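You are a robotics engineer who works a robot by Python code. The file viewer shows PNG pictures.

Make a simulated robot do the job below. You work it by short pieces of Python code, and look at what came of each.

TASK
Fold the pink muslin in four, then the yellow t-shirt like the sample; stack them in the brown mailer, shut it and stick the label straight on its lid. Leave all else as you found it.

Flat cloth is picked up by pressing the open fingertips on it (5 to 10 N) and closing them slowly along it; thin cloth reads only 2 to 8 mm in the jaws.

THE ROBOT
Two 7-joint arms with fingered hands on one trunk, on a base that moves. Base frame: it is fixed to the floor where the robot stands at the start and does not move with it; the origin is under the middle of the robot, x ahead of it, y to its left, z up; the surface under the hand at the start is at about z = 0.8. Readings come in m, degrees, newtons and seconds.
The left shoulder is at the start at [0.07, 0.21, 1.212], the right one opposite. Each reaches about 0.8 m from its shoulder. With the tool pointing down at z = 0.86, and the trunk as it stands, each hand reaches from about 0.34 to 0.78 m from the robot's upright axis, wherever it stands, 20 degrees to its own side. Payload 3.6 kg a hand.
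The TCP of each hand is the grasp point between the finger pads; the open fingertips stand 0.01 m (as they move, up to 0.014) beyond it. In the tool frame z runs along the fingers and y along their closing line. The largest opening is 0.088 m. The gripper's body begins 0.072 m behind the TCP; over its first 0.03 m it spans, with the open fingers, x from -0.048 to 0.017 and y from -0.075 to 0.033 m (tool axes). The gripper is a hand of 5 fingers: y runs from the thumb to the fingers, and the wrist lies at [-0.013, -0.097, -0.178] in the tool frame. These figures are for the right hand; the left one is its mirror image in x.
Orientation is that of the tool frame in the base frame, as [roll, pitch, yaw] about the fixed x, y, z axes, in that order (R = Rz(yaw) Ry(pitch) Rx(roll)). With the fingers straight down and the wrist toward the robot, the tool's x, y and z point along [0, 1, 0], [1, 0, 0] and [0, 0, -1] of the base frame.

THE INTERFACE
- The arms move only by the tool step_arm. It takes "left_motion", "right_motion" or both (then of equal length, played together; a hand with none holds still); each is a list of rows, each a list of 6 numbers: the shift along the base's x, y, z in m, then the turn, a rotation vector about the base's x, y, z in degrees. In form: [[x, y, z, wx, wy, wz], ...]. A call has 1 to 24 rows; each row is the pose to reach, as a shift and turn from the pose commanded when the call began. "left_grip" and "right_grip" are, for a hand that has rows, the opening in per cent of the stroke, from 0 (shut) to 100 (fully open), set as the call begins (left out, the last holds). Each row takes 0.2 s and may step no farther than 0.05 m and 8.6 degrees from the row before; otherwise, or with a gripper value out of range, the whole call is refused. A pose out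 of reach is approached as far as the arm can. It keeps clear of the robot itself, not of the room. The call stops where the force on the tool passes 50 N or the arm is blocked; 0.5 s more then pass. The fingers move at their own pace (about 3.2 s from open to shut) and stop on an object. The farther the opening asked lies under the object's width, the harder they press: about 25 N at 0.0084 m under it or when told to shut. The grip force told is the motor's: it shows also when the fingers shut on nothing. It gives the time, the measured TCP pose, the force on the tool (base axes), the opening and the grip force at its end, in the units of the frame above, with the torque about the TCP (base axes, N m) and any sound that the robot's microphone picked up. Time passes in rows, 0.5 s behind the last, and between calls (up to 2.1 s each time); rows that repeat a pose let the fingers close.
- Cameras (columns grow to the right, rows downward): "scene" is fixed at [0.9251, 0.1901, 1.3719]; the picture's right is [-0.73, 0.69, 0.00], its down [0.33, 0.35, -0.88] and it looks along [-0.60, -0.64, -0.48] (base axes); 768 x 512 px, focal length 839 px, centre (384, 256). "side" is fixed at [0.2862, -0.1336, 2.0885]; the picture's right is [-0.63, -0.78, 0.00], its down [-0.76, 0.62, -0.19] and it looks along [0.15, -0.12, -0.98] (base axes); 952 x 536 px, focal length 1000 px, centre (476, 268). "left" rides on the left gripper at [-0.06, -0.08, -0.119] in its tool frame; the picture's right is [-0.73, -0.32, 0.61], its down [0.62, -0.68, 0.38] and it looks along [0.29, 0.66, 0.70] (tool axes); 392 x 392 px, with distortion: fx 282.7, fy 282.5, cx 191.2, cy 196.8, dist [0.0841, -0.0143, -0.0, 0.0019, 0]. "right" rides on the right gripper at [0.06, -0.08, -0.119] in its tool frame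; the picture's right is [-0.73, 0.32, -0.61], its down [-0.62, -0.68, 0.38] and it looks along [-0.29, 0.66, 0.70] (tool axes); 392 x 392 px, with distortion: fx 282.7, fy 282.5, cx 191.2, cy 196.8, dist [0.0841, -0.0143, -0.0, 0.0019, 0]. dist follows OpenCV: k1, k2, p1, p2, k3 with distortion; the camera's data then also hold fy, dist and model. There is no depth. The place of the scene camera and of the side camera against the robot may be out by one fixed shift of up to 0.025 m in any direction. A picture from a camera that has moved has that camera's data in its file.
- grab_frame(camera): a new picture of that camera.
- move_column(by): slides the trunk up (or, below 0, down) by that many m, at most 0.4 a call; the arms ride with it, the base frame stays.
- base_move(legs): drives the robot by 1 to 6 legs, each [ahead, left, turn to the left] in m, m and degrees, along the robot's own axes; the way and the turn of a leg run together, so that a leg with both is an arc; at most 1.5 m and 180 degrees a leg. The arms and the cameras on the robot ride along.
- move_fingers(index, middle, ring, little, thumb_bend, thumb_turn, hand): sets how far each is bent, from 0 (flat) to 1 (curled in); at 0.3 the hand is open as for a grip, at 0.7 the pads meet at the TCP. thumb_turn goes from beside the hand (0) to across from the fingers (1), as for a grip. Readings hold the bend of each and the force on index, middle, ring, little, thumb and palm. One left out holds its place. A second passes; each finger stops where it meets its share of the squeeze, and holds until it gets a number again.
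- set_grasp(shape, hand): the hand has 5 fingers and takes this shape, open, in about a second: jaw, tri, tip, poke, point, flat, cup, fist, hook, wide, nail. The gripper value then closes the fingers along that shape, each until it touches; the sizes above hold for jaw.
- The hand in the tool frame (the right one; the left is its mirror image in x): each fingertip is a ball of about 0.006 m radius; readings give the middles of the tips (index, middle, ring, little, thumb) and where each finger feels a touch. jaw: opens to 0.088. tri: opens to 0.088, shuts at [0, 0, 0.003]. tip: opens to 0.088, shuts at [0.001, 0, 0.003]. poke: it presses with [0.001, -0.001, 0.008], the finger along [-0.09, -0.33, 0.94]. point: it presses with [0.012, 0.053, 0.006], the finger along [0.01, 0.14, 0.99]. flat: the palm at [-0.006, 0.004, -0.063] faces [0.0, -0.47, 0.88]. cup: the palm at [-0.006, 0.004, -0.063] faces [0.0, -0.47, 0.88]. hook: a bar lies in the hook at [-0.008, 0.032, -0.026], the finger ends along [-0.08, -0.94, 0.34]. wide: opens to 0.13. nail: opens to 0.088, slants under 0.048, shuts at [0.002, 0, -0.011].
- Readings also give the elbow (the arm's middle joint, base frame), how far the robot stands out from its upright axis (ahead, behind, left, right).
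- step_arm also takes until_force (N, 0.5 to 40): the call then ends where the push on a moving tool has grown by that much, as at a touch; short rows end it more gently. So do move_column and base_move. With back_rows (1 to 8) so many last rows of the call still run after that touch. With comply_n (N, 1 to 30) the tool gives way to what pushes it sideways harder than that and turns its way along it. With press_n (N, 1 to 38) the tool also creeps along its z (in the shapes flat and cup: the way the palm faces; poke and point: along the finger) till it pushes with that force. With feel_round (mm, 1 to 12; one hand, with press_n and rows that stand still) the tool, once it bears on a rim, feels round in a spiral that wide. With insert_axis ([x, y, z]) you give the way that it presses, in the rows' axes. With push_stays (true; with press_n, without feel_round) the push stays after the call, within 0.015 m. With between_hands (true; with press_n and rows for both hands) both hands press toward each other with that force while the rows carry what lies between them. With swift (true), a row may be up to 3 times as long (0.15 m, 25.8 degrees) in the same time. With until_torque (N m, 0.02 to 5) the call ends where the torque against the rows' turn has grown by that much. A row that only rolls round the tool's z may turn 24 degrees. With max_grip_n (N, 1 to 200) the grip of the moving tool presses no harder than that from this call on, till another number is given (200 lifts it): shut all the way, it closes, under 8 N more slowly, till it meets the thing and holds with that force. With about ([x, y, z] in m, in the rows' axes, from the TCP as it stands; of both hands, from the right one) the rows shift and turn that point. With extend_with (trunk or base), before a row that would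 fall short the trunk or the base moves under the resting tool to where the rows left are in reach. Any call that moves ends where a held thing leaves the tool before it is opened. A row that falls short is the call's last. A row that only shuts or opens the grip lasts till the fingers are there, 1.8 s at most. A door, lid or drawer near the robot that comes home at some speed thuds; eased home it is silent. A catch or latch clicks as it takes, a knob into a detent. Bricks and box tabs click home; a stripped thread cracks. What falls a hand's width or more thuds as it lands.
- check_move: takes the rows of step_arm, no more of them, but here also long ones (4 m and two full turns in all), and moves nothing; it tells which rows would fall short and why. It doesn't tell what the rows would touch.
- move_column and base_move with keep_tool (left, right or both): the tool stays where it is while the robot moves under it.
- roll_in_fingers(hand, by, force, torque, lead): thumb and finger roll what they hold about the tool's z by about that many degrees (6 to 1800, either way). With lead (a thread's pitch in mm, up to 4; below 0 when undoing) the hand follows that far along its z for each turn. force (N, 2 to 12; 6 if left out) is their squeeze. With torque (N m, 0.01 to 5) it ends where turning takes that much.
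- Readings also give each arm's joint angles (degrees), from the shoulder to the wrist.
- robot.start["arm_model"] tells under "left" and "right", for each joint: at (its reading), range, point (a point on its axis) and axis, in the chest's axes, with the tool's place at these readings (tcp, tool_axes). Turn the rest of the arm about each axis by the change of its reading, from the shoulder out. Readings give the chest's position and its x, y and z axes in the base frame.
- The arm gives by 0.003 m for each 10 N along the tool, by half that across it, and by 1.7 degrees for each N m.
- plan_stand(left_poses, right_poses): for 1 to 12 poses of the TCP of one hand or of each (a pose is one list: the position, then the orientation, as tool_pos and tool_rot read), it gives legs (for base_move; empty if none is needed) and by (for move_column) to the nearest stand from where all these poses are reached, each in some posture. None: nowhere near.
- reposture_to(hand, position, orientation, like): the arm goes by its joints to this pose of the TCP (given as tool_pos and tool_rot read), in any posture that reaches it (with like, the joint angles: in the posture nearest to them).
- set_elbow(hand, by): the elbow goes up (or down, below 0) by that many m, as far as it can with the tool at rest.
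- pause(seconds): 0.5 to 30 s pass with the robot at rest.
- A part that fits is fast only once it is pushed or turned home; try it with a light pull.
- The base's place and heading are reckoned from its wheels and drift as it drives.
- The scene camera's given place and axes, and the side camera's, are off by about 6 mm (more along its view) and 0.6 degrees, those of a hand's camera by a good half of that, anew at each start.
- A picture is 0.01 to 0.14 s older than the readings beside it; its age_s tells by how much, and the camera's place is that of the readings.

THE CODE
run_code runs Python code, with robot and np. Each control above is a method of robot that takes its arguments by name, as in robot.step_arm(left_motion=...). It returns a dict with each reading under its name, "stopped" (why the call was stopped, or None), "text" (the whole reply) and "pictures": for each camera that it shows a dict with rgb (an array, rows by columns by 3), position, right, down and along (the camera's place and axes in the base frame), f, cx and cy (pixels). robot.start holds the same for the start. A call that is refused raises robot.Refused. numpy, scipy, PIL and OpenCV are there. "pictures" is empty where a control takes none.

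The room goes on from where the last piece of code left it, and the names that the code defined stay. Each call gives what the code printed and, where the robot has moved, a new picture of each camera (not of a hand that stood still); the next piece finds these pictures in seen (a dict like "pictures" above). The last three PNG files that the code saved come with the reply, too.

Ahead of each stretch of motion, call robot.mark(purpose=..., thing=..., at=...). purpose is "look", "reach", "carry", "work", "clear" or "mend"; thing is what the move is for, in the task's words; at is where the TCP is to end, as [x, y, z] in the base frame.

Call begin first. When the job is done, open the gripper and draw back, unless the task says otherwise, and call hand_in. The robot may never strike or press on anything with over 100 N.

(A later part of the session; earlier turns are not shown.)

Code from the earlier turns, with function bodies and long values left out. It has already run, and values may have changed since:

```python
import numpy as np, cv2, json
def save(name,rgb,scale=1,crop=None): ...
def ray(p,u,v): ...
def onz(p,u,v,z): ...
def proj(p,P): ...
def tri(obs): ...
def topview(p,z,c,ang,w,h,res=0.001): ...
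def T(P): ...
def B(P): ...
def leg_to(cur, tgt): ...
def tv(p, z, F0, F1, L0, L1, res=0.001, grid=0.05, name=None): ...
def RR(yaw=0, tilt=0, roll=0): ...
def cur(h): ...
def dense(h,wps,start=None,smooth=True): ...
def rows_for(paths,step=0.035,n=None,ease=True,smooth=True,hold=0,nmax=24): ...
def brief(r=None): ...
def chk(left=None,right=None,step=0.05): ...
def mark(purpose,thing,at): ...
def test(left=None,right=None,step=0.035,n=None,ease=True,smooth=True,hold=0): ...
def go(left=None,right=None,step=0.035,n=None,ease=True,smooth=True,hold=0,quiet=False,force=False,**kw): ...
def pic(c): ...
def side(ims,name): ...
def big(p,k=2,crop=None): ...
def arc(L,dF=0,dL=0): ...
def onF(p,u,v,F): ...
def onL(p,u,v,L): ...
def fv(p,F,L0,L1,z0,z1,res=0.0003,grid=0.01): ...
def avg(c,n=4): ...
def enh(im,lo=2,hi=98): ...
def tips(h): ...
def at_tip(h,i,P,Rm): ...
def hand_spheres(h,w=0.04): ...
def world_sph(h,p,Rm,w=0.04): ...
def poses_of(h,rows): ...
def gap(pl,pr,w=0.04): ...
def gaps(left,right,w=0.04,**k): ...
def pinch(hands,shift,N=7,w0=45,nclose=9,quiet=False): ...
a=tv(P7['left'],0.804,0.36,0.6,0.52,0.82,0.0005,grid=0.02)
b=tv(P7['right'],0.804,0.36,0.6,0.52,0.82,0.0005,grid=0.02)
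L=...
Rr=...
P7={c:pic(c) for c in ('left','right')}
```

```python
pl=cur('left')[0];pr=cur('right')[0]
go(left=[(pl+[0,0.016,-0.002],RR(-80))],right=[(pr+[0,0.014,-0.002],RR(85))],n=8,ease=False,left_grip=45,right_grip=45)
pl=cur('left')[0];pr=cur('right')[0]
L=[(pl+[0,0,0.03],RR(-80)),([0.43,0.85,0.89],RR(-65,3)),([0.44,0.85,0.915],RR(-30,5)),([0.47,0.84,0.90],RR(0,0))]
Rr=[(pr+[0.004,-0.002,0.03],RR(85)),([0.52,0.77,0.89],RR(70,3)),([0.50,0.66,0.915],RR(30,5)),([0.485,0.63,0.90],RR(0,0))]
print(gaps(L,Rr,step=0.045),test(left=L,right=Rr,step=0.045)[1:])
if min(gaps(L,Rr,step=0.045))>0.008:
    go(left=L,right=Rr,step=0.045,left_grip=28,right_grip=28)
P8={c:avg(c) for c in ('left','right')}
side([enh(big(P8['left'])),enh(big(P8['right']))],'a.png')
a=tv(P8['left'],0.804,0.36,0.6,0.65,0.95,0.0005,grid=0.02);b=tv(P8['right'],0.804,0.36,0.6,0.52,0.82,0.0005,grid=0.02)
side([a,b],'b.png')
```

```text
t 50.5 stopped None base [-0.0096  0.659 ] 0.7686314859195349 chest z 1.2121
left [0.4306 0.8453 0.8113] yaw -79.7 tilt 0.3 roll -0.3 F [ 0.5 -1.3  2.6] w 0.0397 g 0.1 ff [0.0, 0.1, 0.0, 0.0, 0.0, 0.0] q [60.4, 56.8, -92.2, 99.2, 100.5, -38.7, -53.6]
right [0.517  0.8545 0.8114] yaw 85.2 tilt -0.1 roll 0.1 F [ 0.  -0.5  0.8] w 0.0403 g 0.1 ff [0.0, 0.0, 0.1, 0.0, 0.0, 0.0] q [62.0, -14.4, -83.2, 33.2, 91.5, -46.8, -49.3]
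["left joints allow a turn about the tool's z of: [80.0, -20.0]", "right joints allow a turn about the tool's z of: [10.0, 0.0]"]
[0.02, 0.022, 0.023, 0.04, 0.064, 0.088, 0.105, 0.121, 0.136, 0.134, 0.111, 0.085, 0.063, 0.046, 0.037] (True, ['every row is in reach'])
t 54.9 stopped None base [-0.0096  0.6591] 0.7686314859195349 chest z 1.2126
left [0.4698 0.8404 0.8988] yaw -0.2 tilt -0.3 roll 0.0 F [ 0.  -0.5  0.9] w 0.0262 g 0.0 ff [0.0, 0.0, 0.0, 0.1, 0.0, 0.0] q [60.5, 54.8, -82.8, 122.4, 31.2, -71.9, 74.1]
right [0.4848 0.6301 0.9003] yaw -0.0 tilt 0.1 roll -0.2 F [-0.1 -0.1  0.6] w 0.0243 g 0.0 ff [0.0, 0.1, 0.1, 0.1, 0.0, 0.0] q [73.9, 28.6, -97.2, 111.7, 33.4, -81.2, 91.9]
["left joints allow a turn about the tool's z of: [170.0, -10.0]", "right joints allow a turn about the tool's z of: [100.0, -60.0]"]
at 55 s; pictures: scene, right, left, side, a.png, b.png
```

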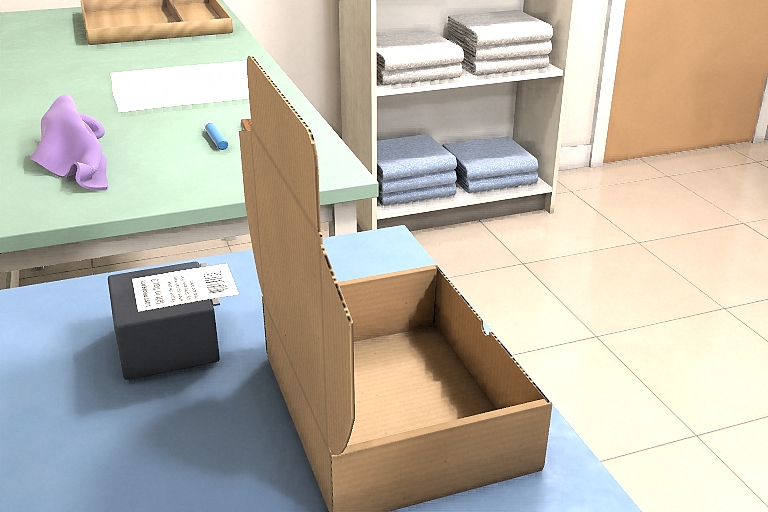

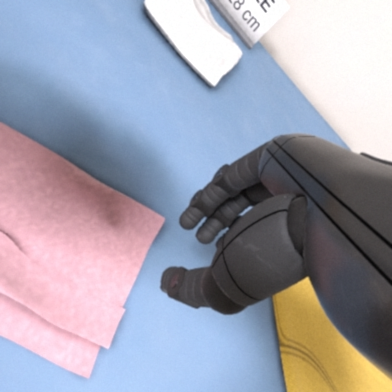

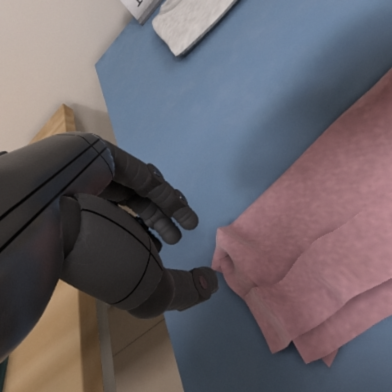

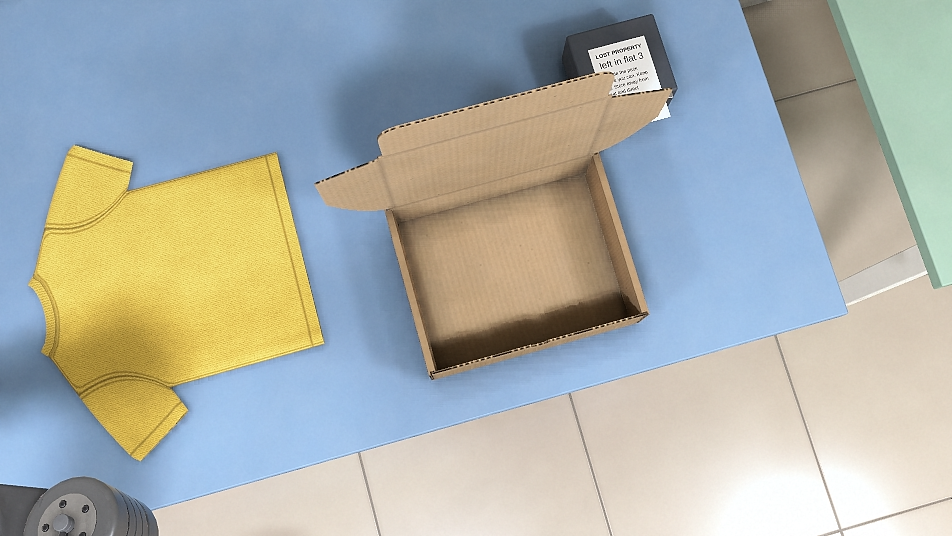

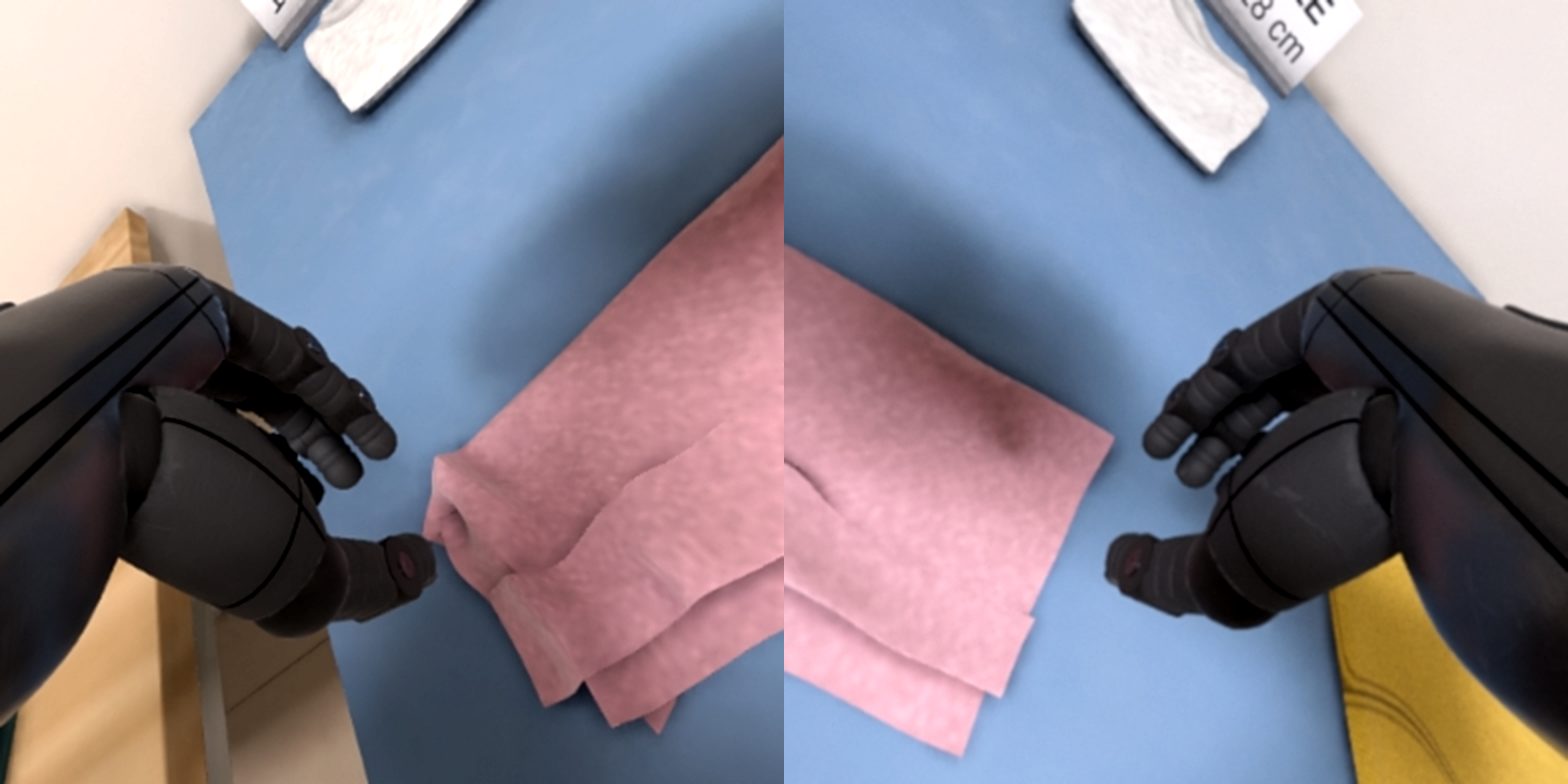

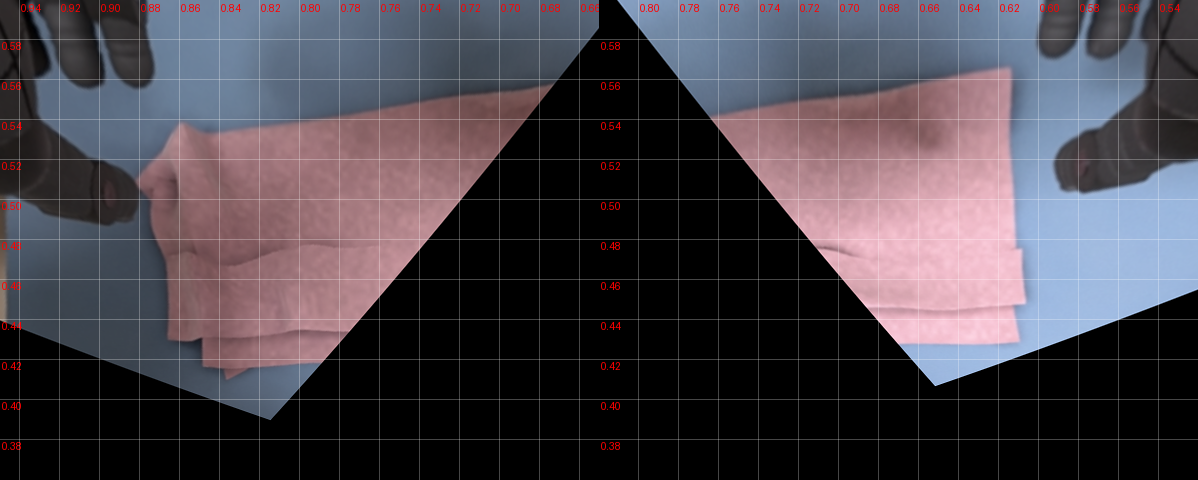

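```python
mark('mend','pink muslin',[0.52,0.738,0.812])
L=[([0.499,0.836,0.845],RR(3)),([0.505,0.835,0.8128],RR(4))]; Rr=[([0.524,0.640,0.845],RR(3)),([0.532,0.642,0.8128],RR(4))]
go(left=L,right=Rr,step=0.025)
P8={c:pic(c) for c in ('left','right')}
side([enh(big(P8['left'])),enh(big(P8['right']))],'b.png')
pinch(('left','right'),[-0.007,0,0],nclose=6)
P8={c:pic(c) for c in ('left','right')}
side([enh(big(P8['left'])),enh(big(P8['right']))],'a.png')
```

```text
t 56.4 stopped None base [-0.0096  0.6591] 0.7686314859195349 chest z 1.2116
left [0.505  0.8351 0.8126] yaw 4.3 tilt -0.2 roll 0.0 F [0.  0.  1.2] w 0.0262 g 0.1 ff [0.1, 0.0, 0.0, 0.0, 0.1, 0.0] q [53.3, 45.6, -84.5, 105.0, 22.2, -64.7, 78.1]
right [0.5321 0.642  0.8126] yaw 4.2 tilt -0.1 roll -0.2 F [-0.8 -0.4  0.4] w 0.0243 g 0.2 ff [0.0, 0.1, 0.1, 0.0, 0.0, 0.0] q [71.0, 21.3, -105.6, 90.6, 30.4, -62.3, 89.2]
["left joints allow a turn about the tool's z of: [50.0, -20.0]", "right joints allow a turn about the tool's z of: [90.0, -50.0]"]
t 57.3 stopped None base [-0.0096  0.6591] 0.7686314859195349 chest z 1.2117
left [0.505  0.8348 0.8103] yaw 4.2 tilt -0.0 roll 0.0 F [0.  0.4 4.2] w 0.0266 g 0.1 ff [0.0, 0.1, 0.0, 0.1, 0.1, 0.0] q [53.0, 45.3, -84.5, 104.5, 21.8, -64.3, 78.1]
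right [0.5319 0.6419 0.8107] yaw 4.2 tilt 0.0 roll -0.2 F [-0.5 -0.6  7.7] w 0.025 g 0.1 ff [0.0, 0.0, 0.0, 0.1, 0.0, 0.0] q [70.6, 21.2, -105.6, 90.1, 29.9, -62.1, 89.3]
["left joints allow a turn about the tool's z of: [50.0, -20.0]", "right joints allow a turn about the tool's z of: [90.0, -50.0]"]
t 59.2 stopped None base [-0.0095  0.6591] 0.7686314859195349 chest z 1.2116
left [0.4985 0.8345 0.8118] yaw 4.2 tilt 0.1 roll -0.1 F [0.8 0.  9.7] w 0.0 g 24.9 ff [0.0, 0.0, 0.0, 0.0, 0.0, 0.0] q [52.5, 46.0, -84.5, 105.9, 21.3, -64.9, 78.6]
right [0.5247 0.6421 0.8119] yaw 4.2 tilt 0.0 roll -0.1 F [-0.6 -0.2  7.9] w 0.0 g 25.4 ff [0.1, 0.0, 0.1, 0.1, 0.1, 0.1] q [70.4, 21.7, -105.5, 91.8, 29.4, -63.1, 90.0]
["left joints allow a turn about the tool's z of: [50.0, -20.0]", "right joints allow a turn about the tool's z of: [90.0, -50.0]"]
at 59 s; pictures: scene, right, left, side, b.png, a.png
```

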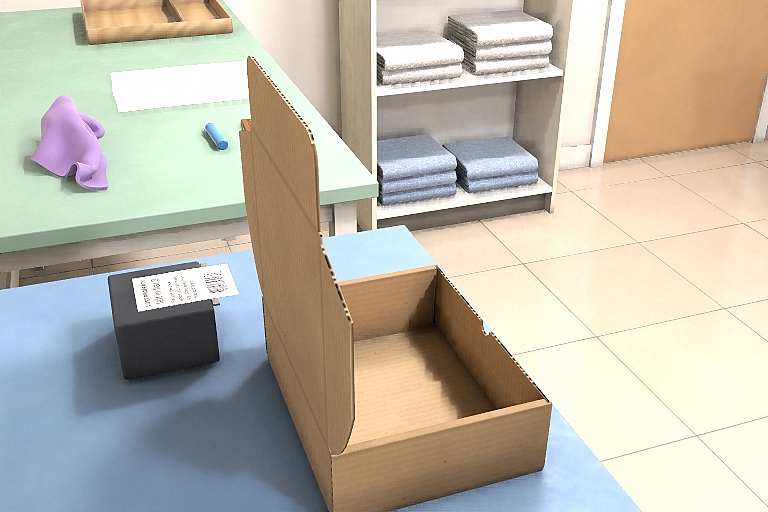

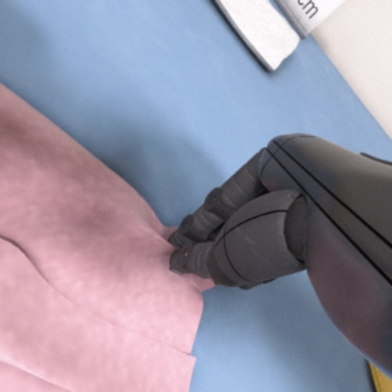

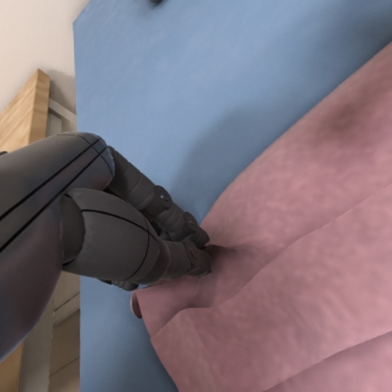

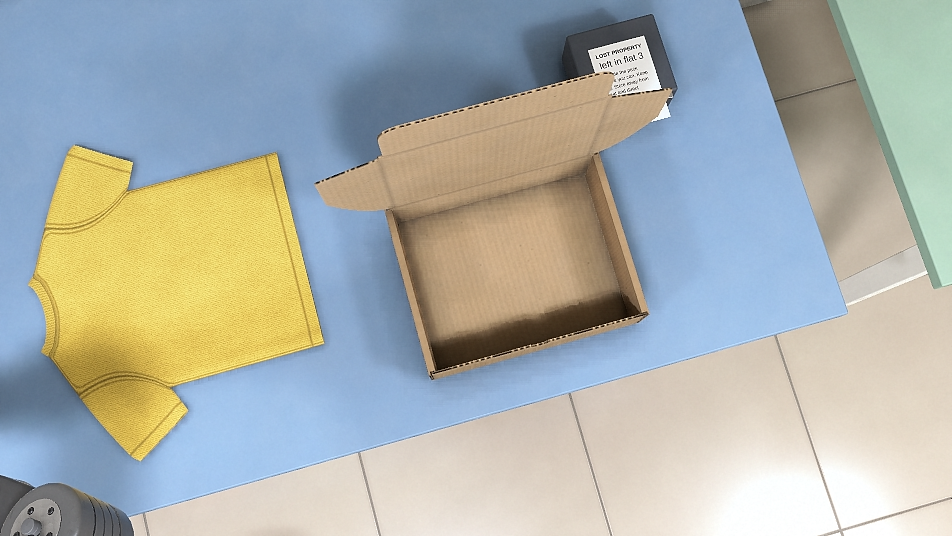

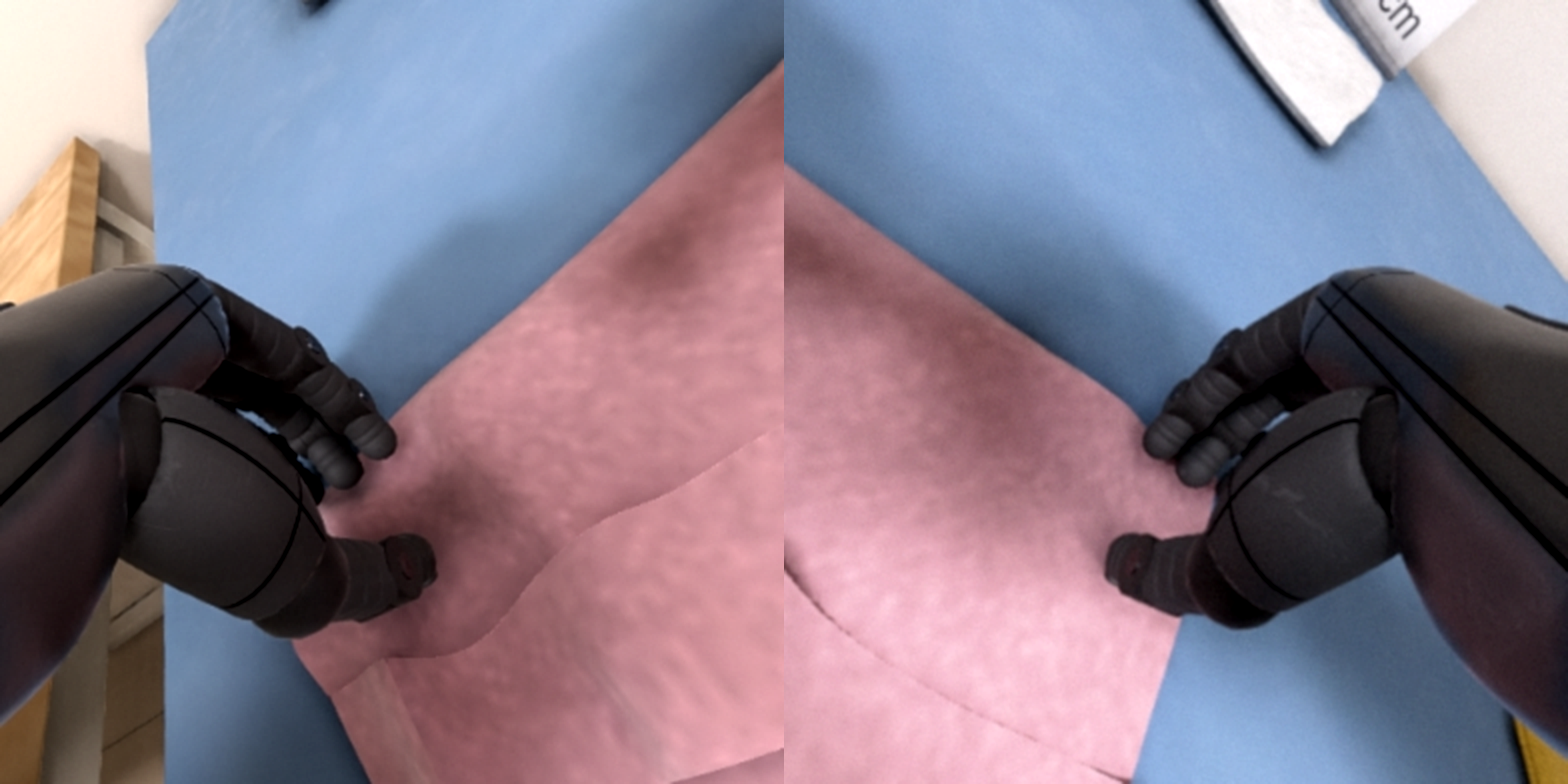

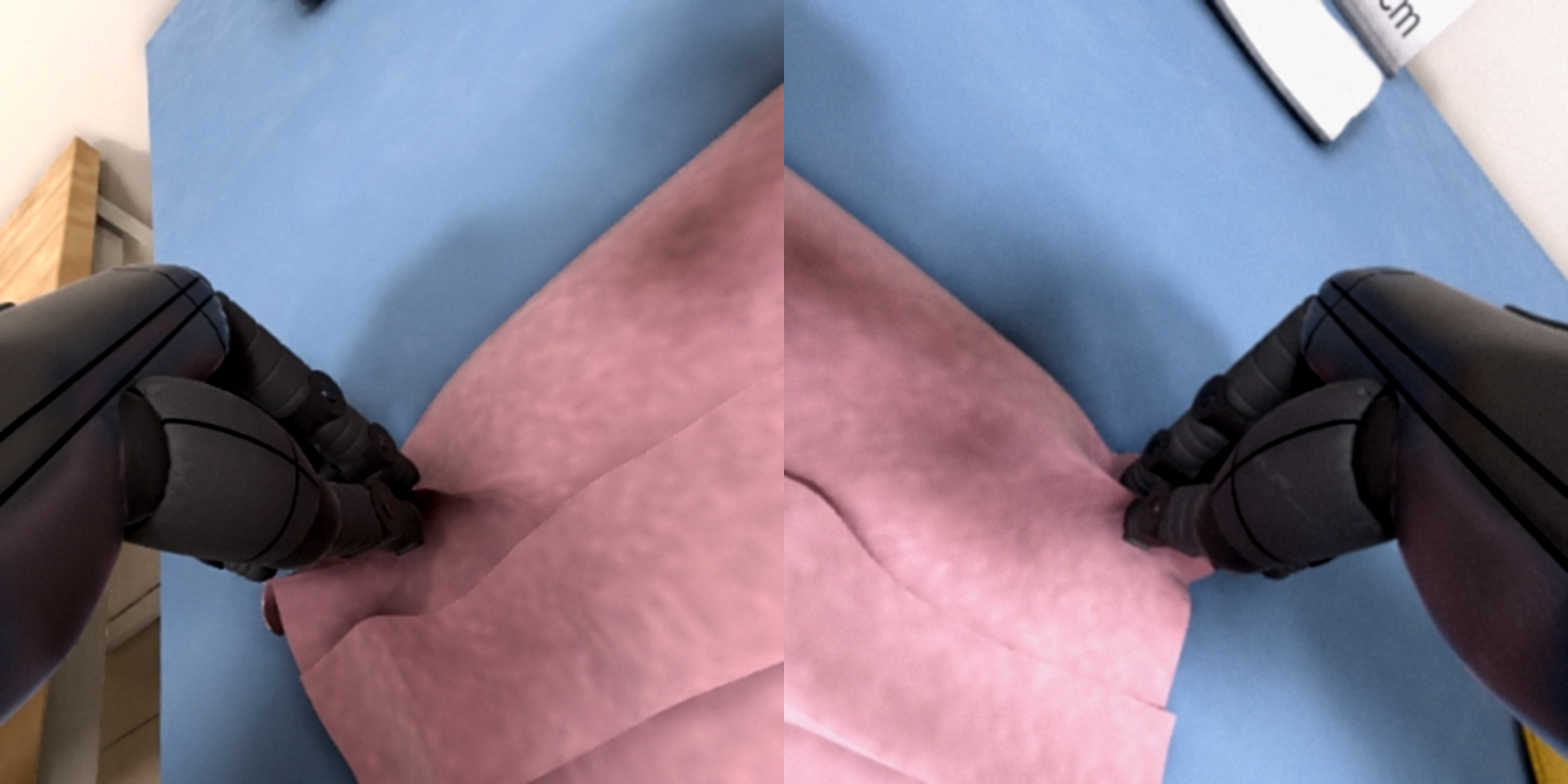

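```python
L=[([0.490,0.8345,0.86],RR(2,2)),([0.49,0.834,0.93],RR(0,5)),([0.50,0.833,0.985],RR(0,8))]
Rr=[([0.508,0.641,0.86],RR(2,2)),([0.497,0.640,0.93],RR(0,5)),([0.50,0.639,0.985],RR(0,8))]
print(gaps(L,Rr,w=0,step=0.025))
go(left=L,right=Rr,step=0.025)
P8={c:pic(c) for c in ('left','right')}
side([enh(big(P8['left'])),enh(big(P8['right']))],'a.png')
```

```text
[0.021, 0.021, 0.021, 0.021, 0.02, 0.02, 0.02, 0.02, 0.02]
t 61.8 stopped None base [-0.0096  0.6591] 0.7686314859195349 chest z 1.2122
left [0.4996 0.8332 0.9807] yaw 0.2 tilt 7.6 roll 0.1 F [ 0.  -0.1 -0.7] w 0.0 g 25.5 ff [0.1, 0.0, 0.0, 0.0, 0.1, 0.0] q [68.1, 54.3, -78.5, 125.7, 33.5, -77.2, 73.5]
right [0.5001 0.6387 0.9815] yaw -0.1 tilt 7.8 roll -0.1 F [-0.7 -0.1  0.4] w 0.0 g 25.0 ff [0.0, 0.0, 0.0, 0.0, 0.0, 0.0] q [100.8, 23.7, -114.2, 116.7, 43.4, -75.7, 107.0]
["left joints allow a turn about the tool's z of: [170.0, -10.0]", "right joints allow a turn about the tool's z of: [100.0, -60.0]"]
at 62 s; pictures: scene, right, left, side, a.png
```

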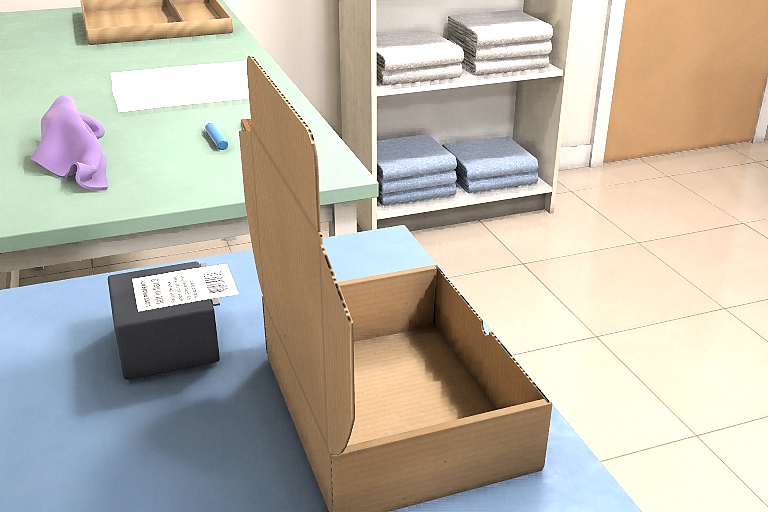

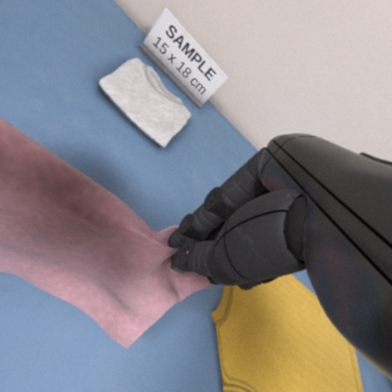

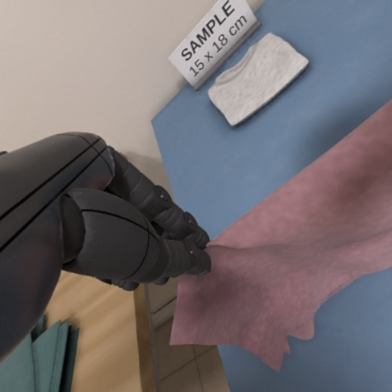

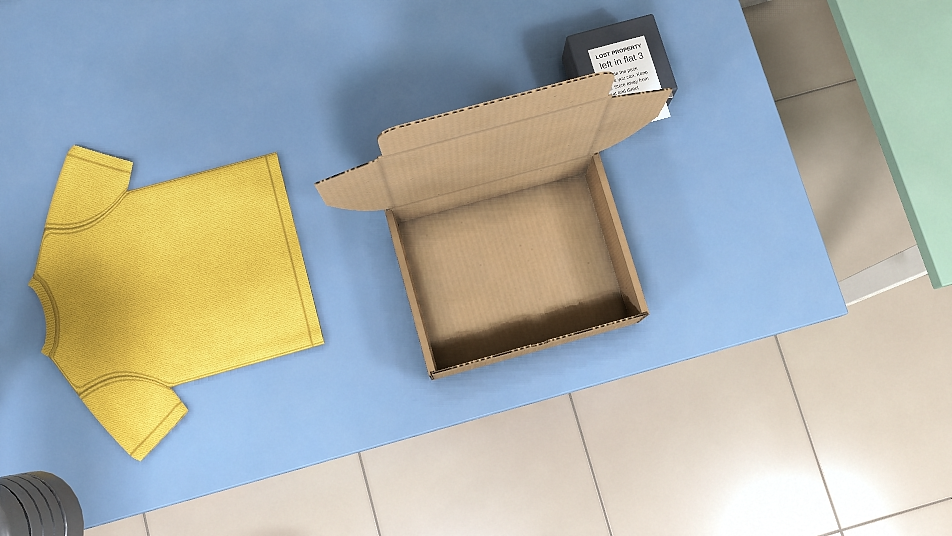

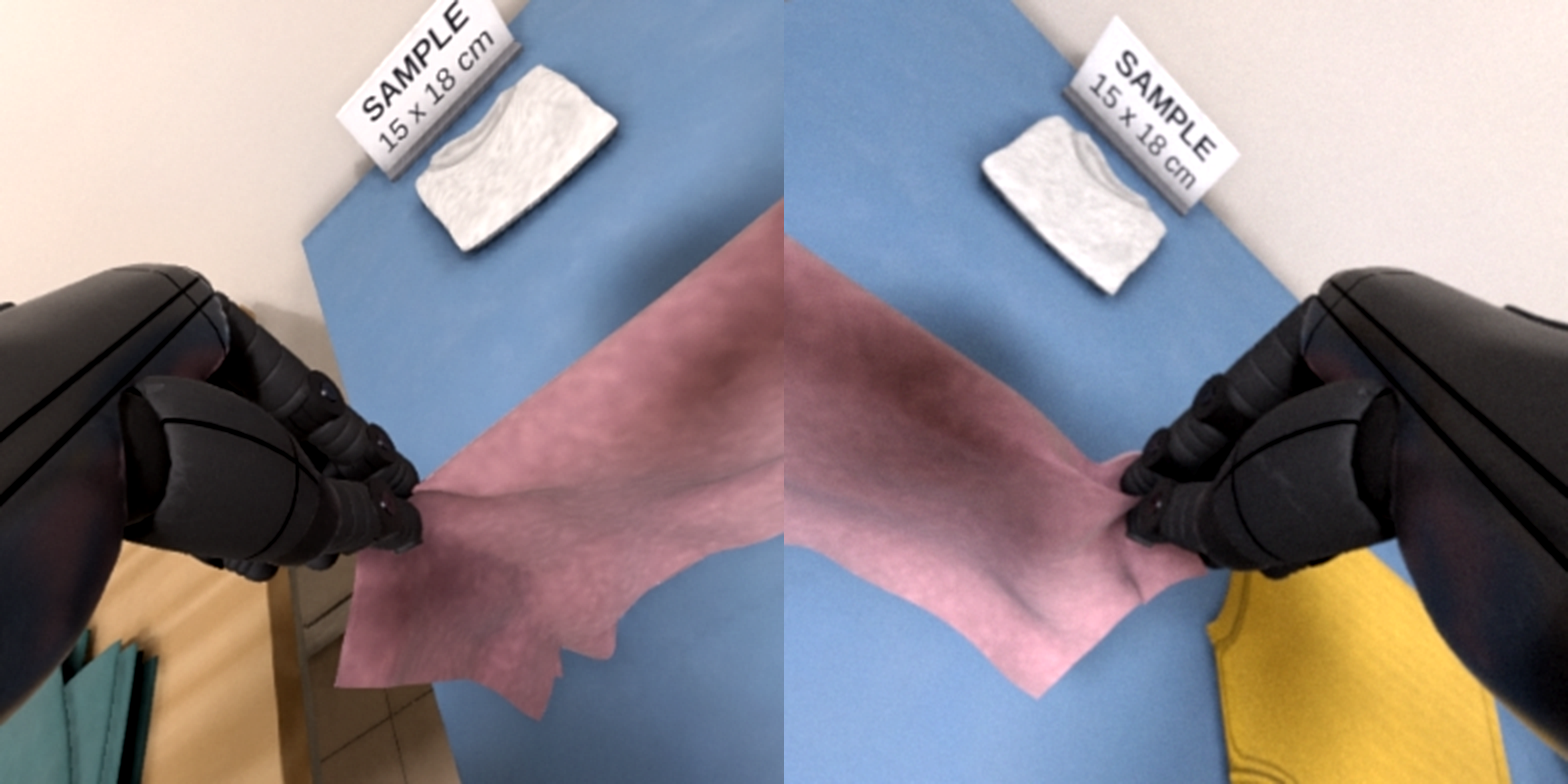

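```python
for z in (0.83,0.845): print(T(onz(P8['right'],128,348,z)),T(onz(P8['left'],270,360,z)),T(onz(P8['left'],391,270,z)))
def lay(Lh): return [([0.472,Lh+0.015,0.975],RR(0,12)),([0.462,Lh,0.948],RR(0,12)),([0.487,Lh,0.905],RR(0,8)),([0.535,Lh,0.853],RR(0,3)),([0.570,Lh,0.824],RR(0,0)),([0.577,Lh,0.8125],RR(0,0))]
L=lay(0.806);Rr=lay(0.611)
print(test(left=L,right=Rr,step=0.022)[1:])
go(left=L,right=Rr,step=0.022)
P8={c:pic(c) for c in ('left','right')}
side([enh(big(P8['left'])),enh(big(P8['right']))],'a.png')
```

```text
[0.5026 0.5777 0.83  ] [0.4869 0.8844 0.83  ] [0.5009 0.7637 0.83  ]
[0.497  0.5847 0.845 ] [0.4822 0.878  0.845 ] [0.4954 0.7642 0.845 ]
(True, ['every row is in reach'])
t 66.1 stopped None base [-0.0096  0.6591] 0.7686314859195349 chest z 1.2119
left [0.577  0.806  0.8135] yaw -0.2 tilt 0.3 roll 0.0 F [-0.8 -0.9  2.5] w 0.0 g 25.2 ff [0.0, 0.0, 0.0, 0.1, 0.0, 0.0] q [61.1, 35.2, -88.3, 87.1, 30.2, -55.9, 70.0]
right [0.5769 0.6113 0.8128] yaw -0.1 tilt 0.1 roll 0.1 F [-1.  -0.2  1.9] w 0.0 g 24.8 ff [0.0, 0.0, 0.0, 0.1, 0.0, 0.1] q [83.6, 16.7, -123.5, 82.1, 40.6, -49.8, 98.9]
["left joints allow a turn about the tool's z of: [40.0, -90.0]", "right joints allow a turn about the tool's z of: [80.0, -40.0]"]
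at 66 s; pictures: scene, right, left, side, a.png
```

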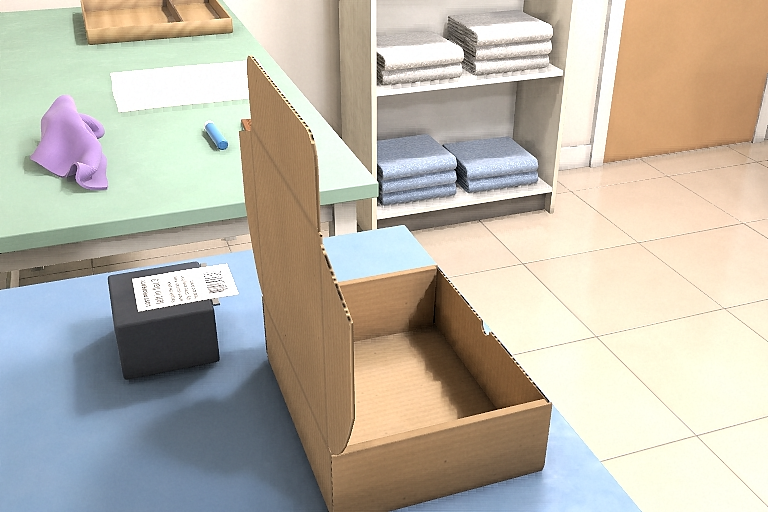

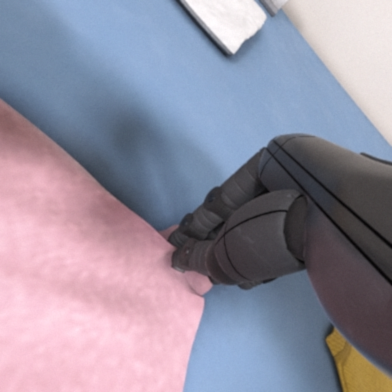

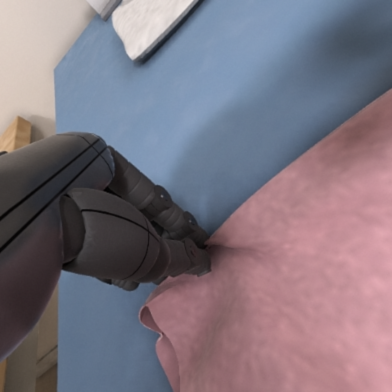

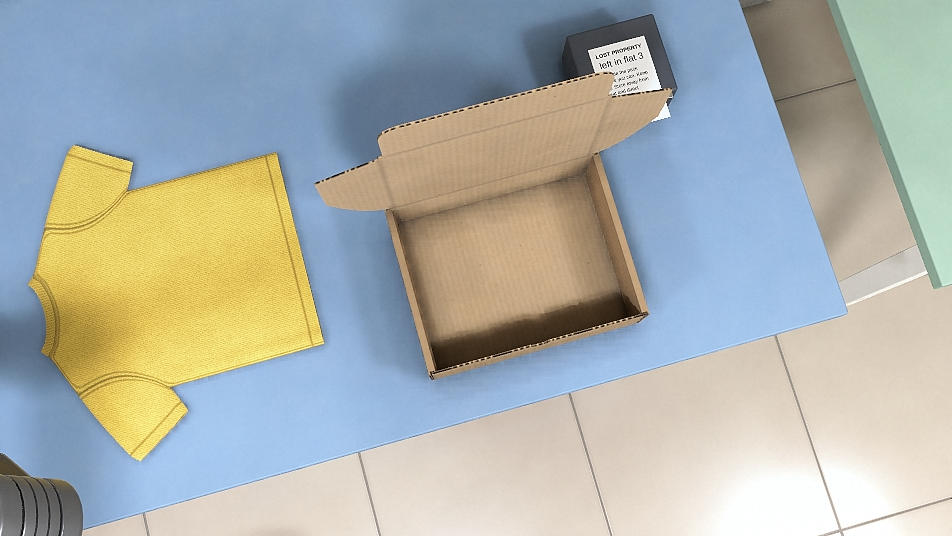

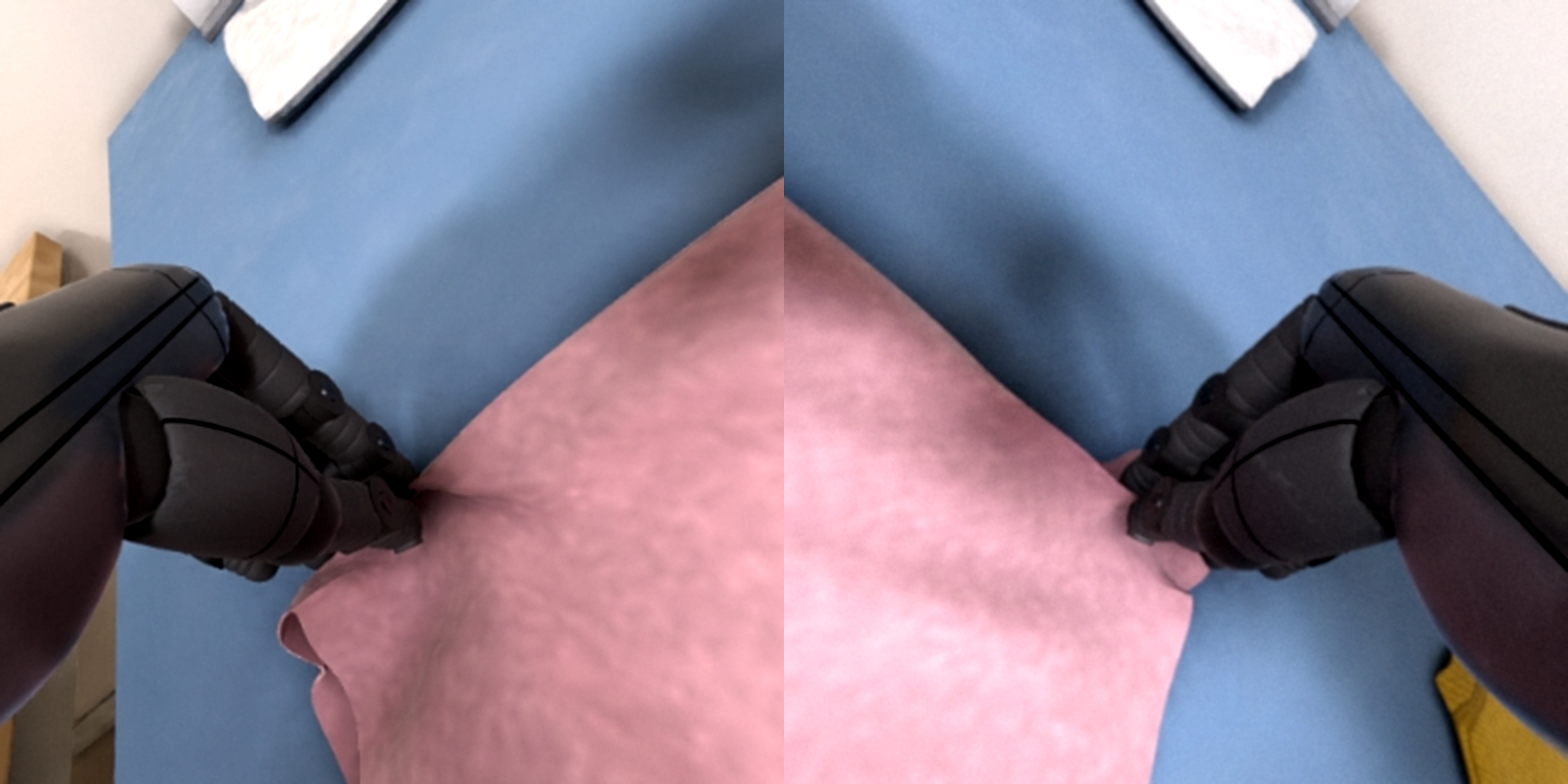

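```python
pl=cur('left')[0];pr=cur('right')[0]
go(left=[(pl+[0.011,0.002,-0.001],RR())],right=[(pr+[0.011,-0.001,-0.001],RR())],n=5,ease=False,left_grip=28,right_grip=28,quiet=True)
pl=cur('left')[0];pr=cur('right')[0]
mark('reach','pink muslin',[0.50,0.83,0.83])
L=[(pl+[-0.002,0,0.03],RR(-3)),([0.53,0.82,0.885],RR(-20,0)),([0.47,0.83,0.905],RR(-45,0))]
Rr=[(pr+[-0.002,0,0.03],RR(3)),([0.55,0.615,0.885],RR(20,0)),([0.52,0.64,0.905],RR(45,0))]
print(gaps(L,Rr,step=0.045))
go(left=L,right=Rr,step=0.045)
P8={c:avg(c) for c in ('left','right')}
side([enh(big(P8['left'])),enh(big(P8['right']))],'a.png')
a=tv(P8['left'],0.804,0.38,0.64,0.55,0.9,0.0005,grid=0.02);b=tv(P8['right'],0.804,0.38,0.64,0.55,0.9,0.0005,grid=0.02)
side([a,b],'b.png')
```

```text
[0.029, 0.048, 0.077, 0.106, 0.132, 0.141, 0.132, 0.128]
t 69.7 stopped None base [-0.0096  0.6591] 0.7686314859195349 chest z 1.2149
left [0.4701 0.8307 0.9053] yaw -44.8 tilt 0.3 roll 0.0 F [ 1.  -0.8  1.3] w 0.0269 g 0.1 ff [0.0, 0.0, 0.1, 0.0, 0.0, 0.1] q [74.3, 60.1, -96.0, 114.6, 63.2, -39.3, 17.7]
right [0.5202 0.6395 0.9051] yaw 45.4 tilt -0.0 roll -0.3 F [-0.4 -0.6  0.2] w 0.025 g 0.1 ff [0.1, 0.0, 0.0, 0.1, 0.1, 0.0] q [98.5, 26.6, -125.8, 100.2, 57.3, -27.6, 52.9]
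["left joints allow a turn about the tool's z of: [130.0, -160.0]", "right joints allow a turn about the tool's z of: [130.0, -10.0]"]
at 70 s; pictures: scene, right, left, side, a.png, b.png
```

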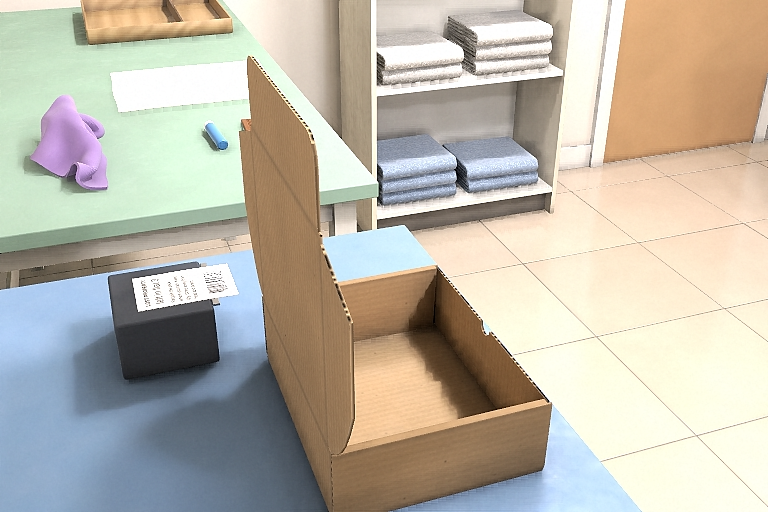

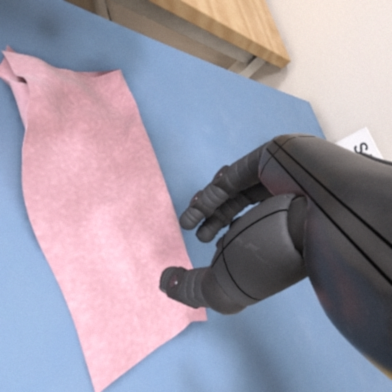

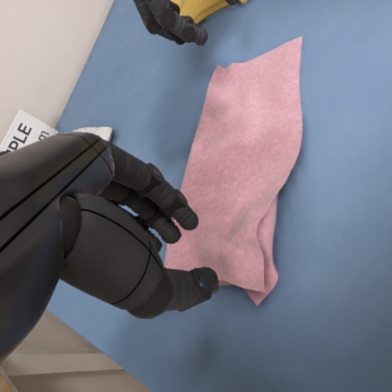

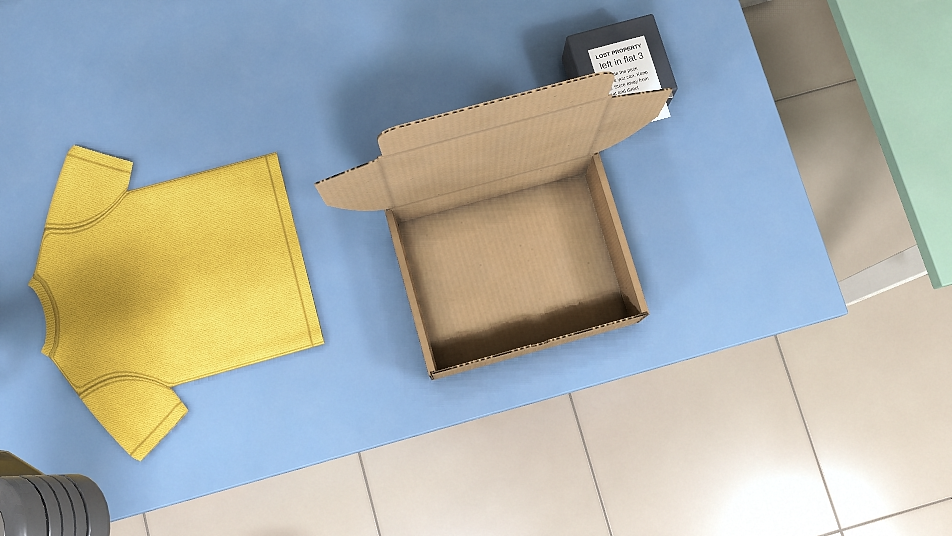

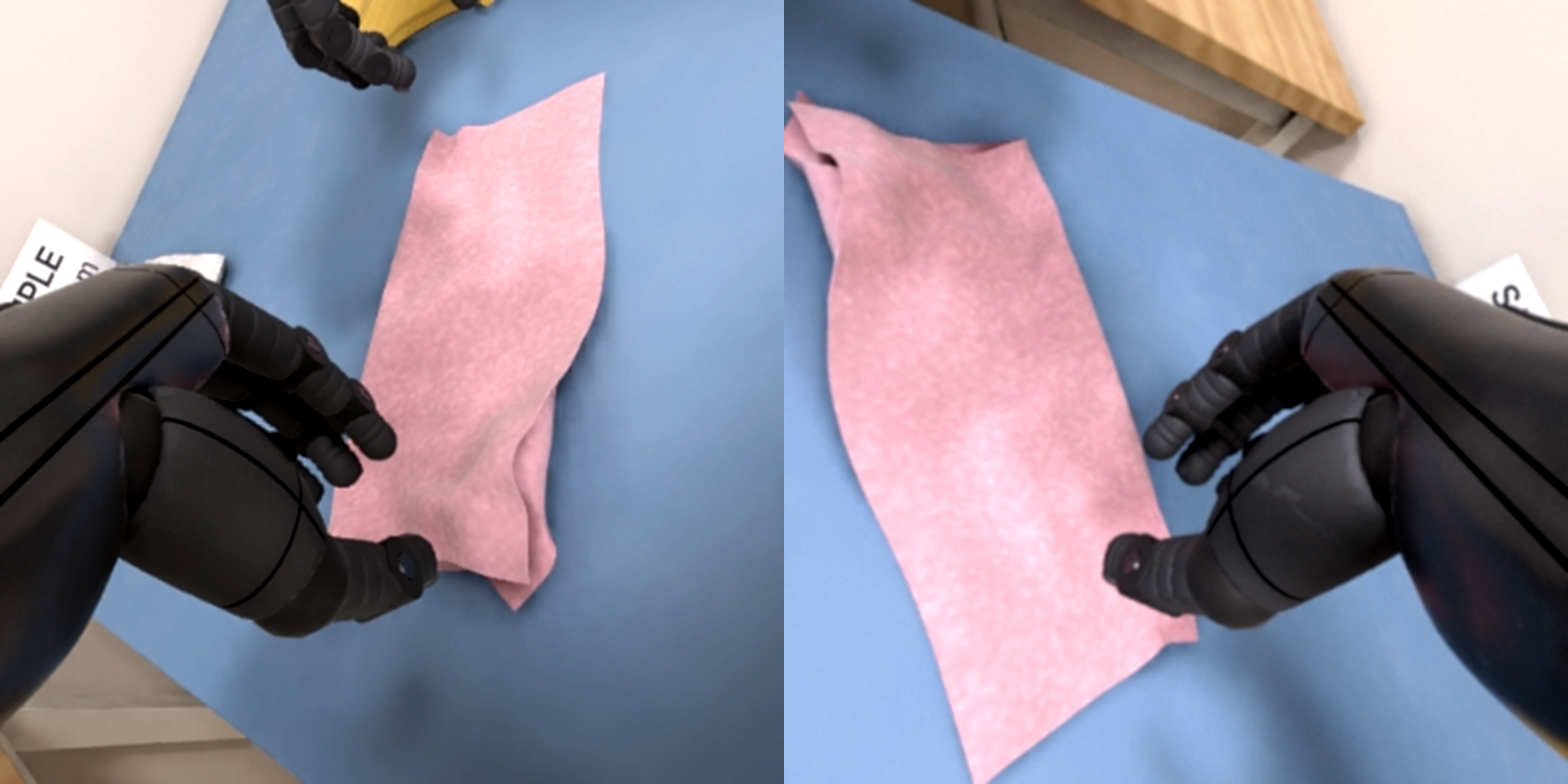

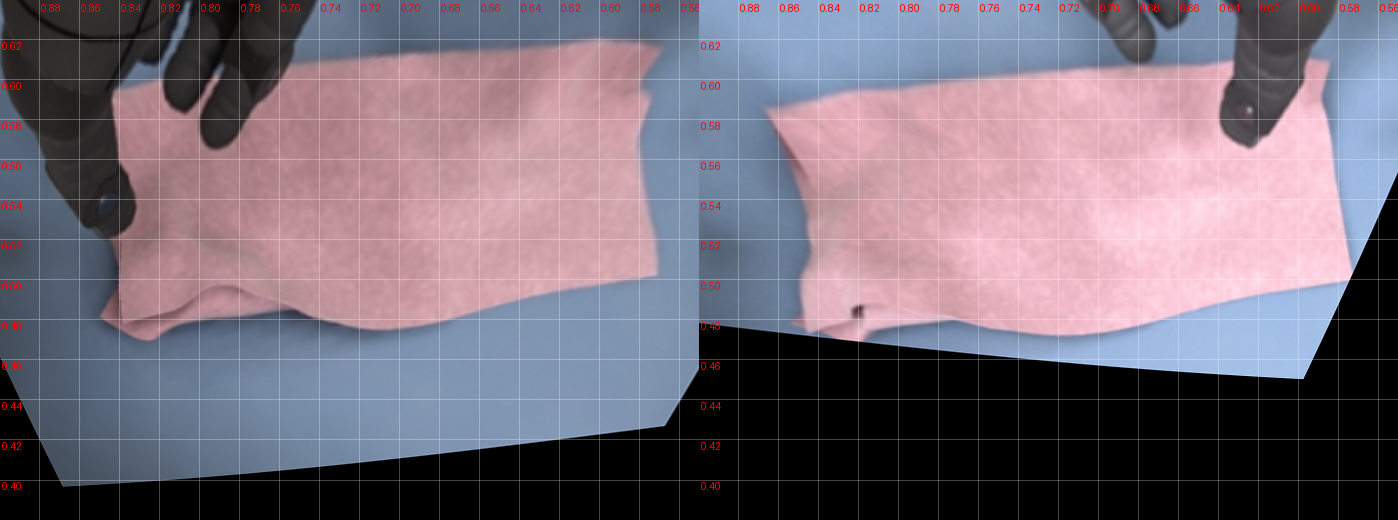

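```python
side([enh(big(P8['left'],7,(195,170,305,320))),enh(big(P8['right'],7,(0,30,110,180)))],'a.png')
side([enh(big(P8['left'],6,(195,20,315,170))),enh(big(P8['right'],6,(60,272,220,392)))],'b.png')
for n,a,b in (('far right',(217,66),(206,320)),('near right',(302,36.5),(97,393)),('near left top',(264,291),(3,51)),('near left low',(258,305),(8,45)),('far left',(166,262),(121,69))):
    X,e=tri([(P8['left'],*a),(P8['right'],*b)]);print(n,T(X),np.round(e,4))
```

```text
far right [0.6003 0.5872 0.8156] [0.0013 0.0013]
near right [0.5015 0.5736 0.8045] [0.0002 0.0002]
near left top [0.4737 0.8385 0.8119] [0.0009 0.0009]
near left low [0.4784 0.8497 0.8083] [0.0004 0.0004]
far left [0.5679 0.8396 0.8293] [0.0003 0.0003]
at 70 s; pictures: a.png, b.png
```

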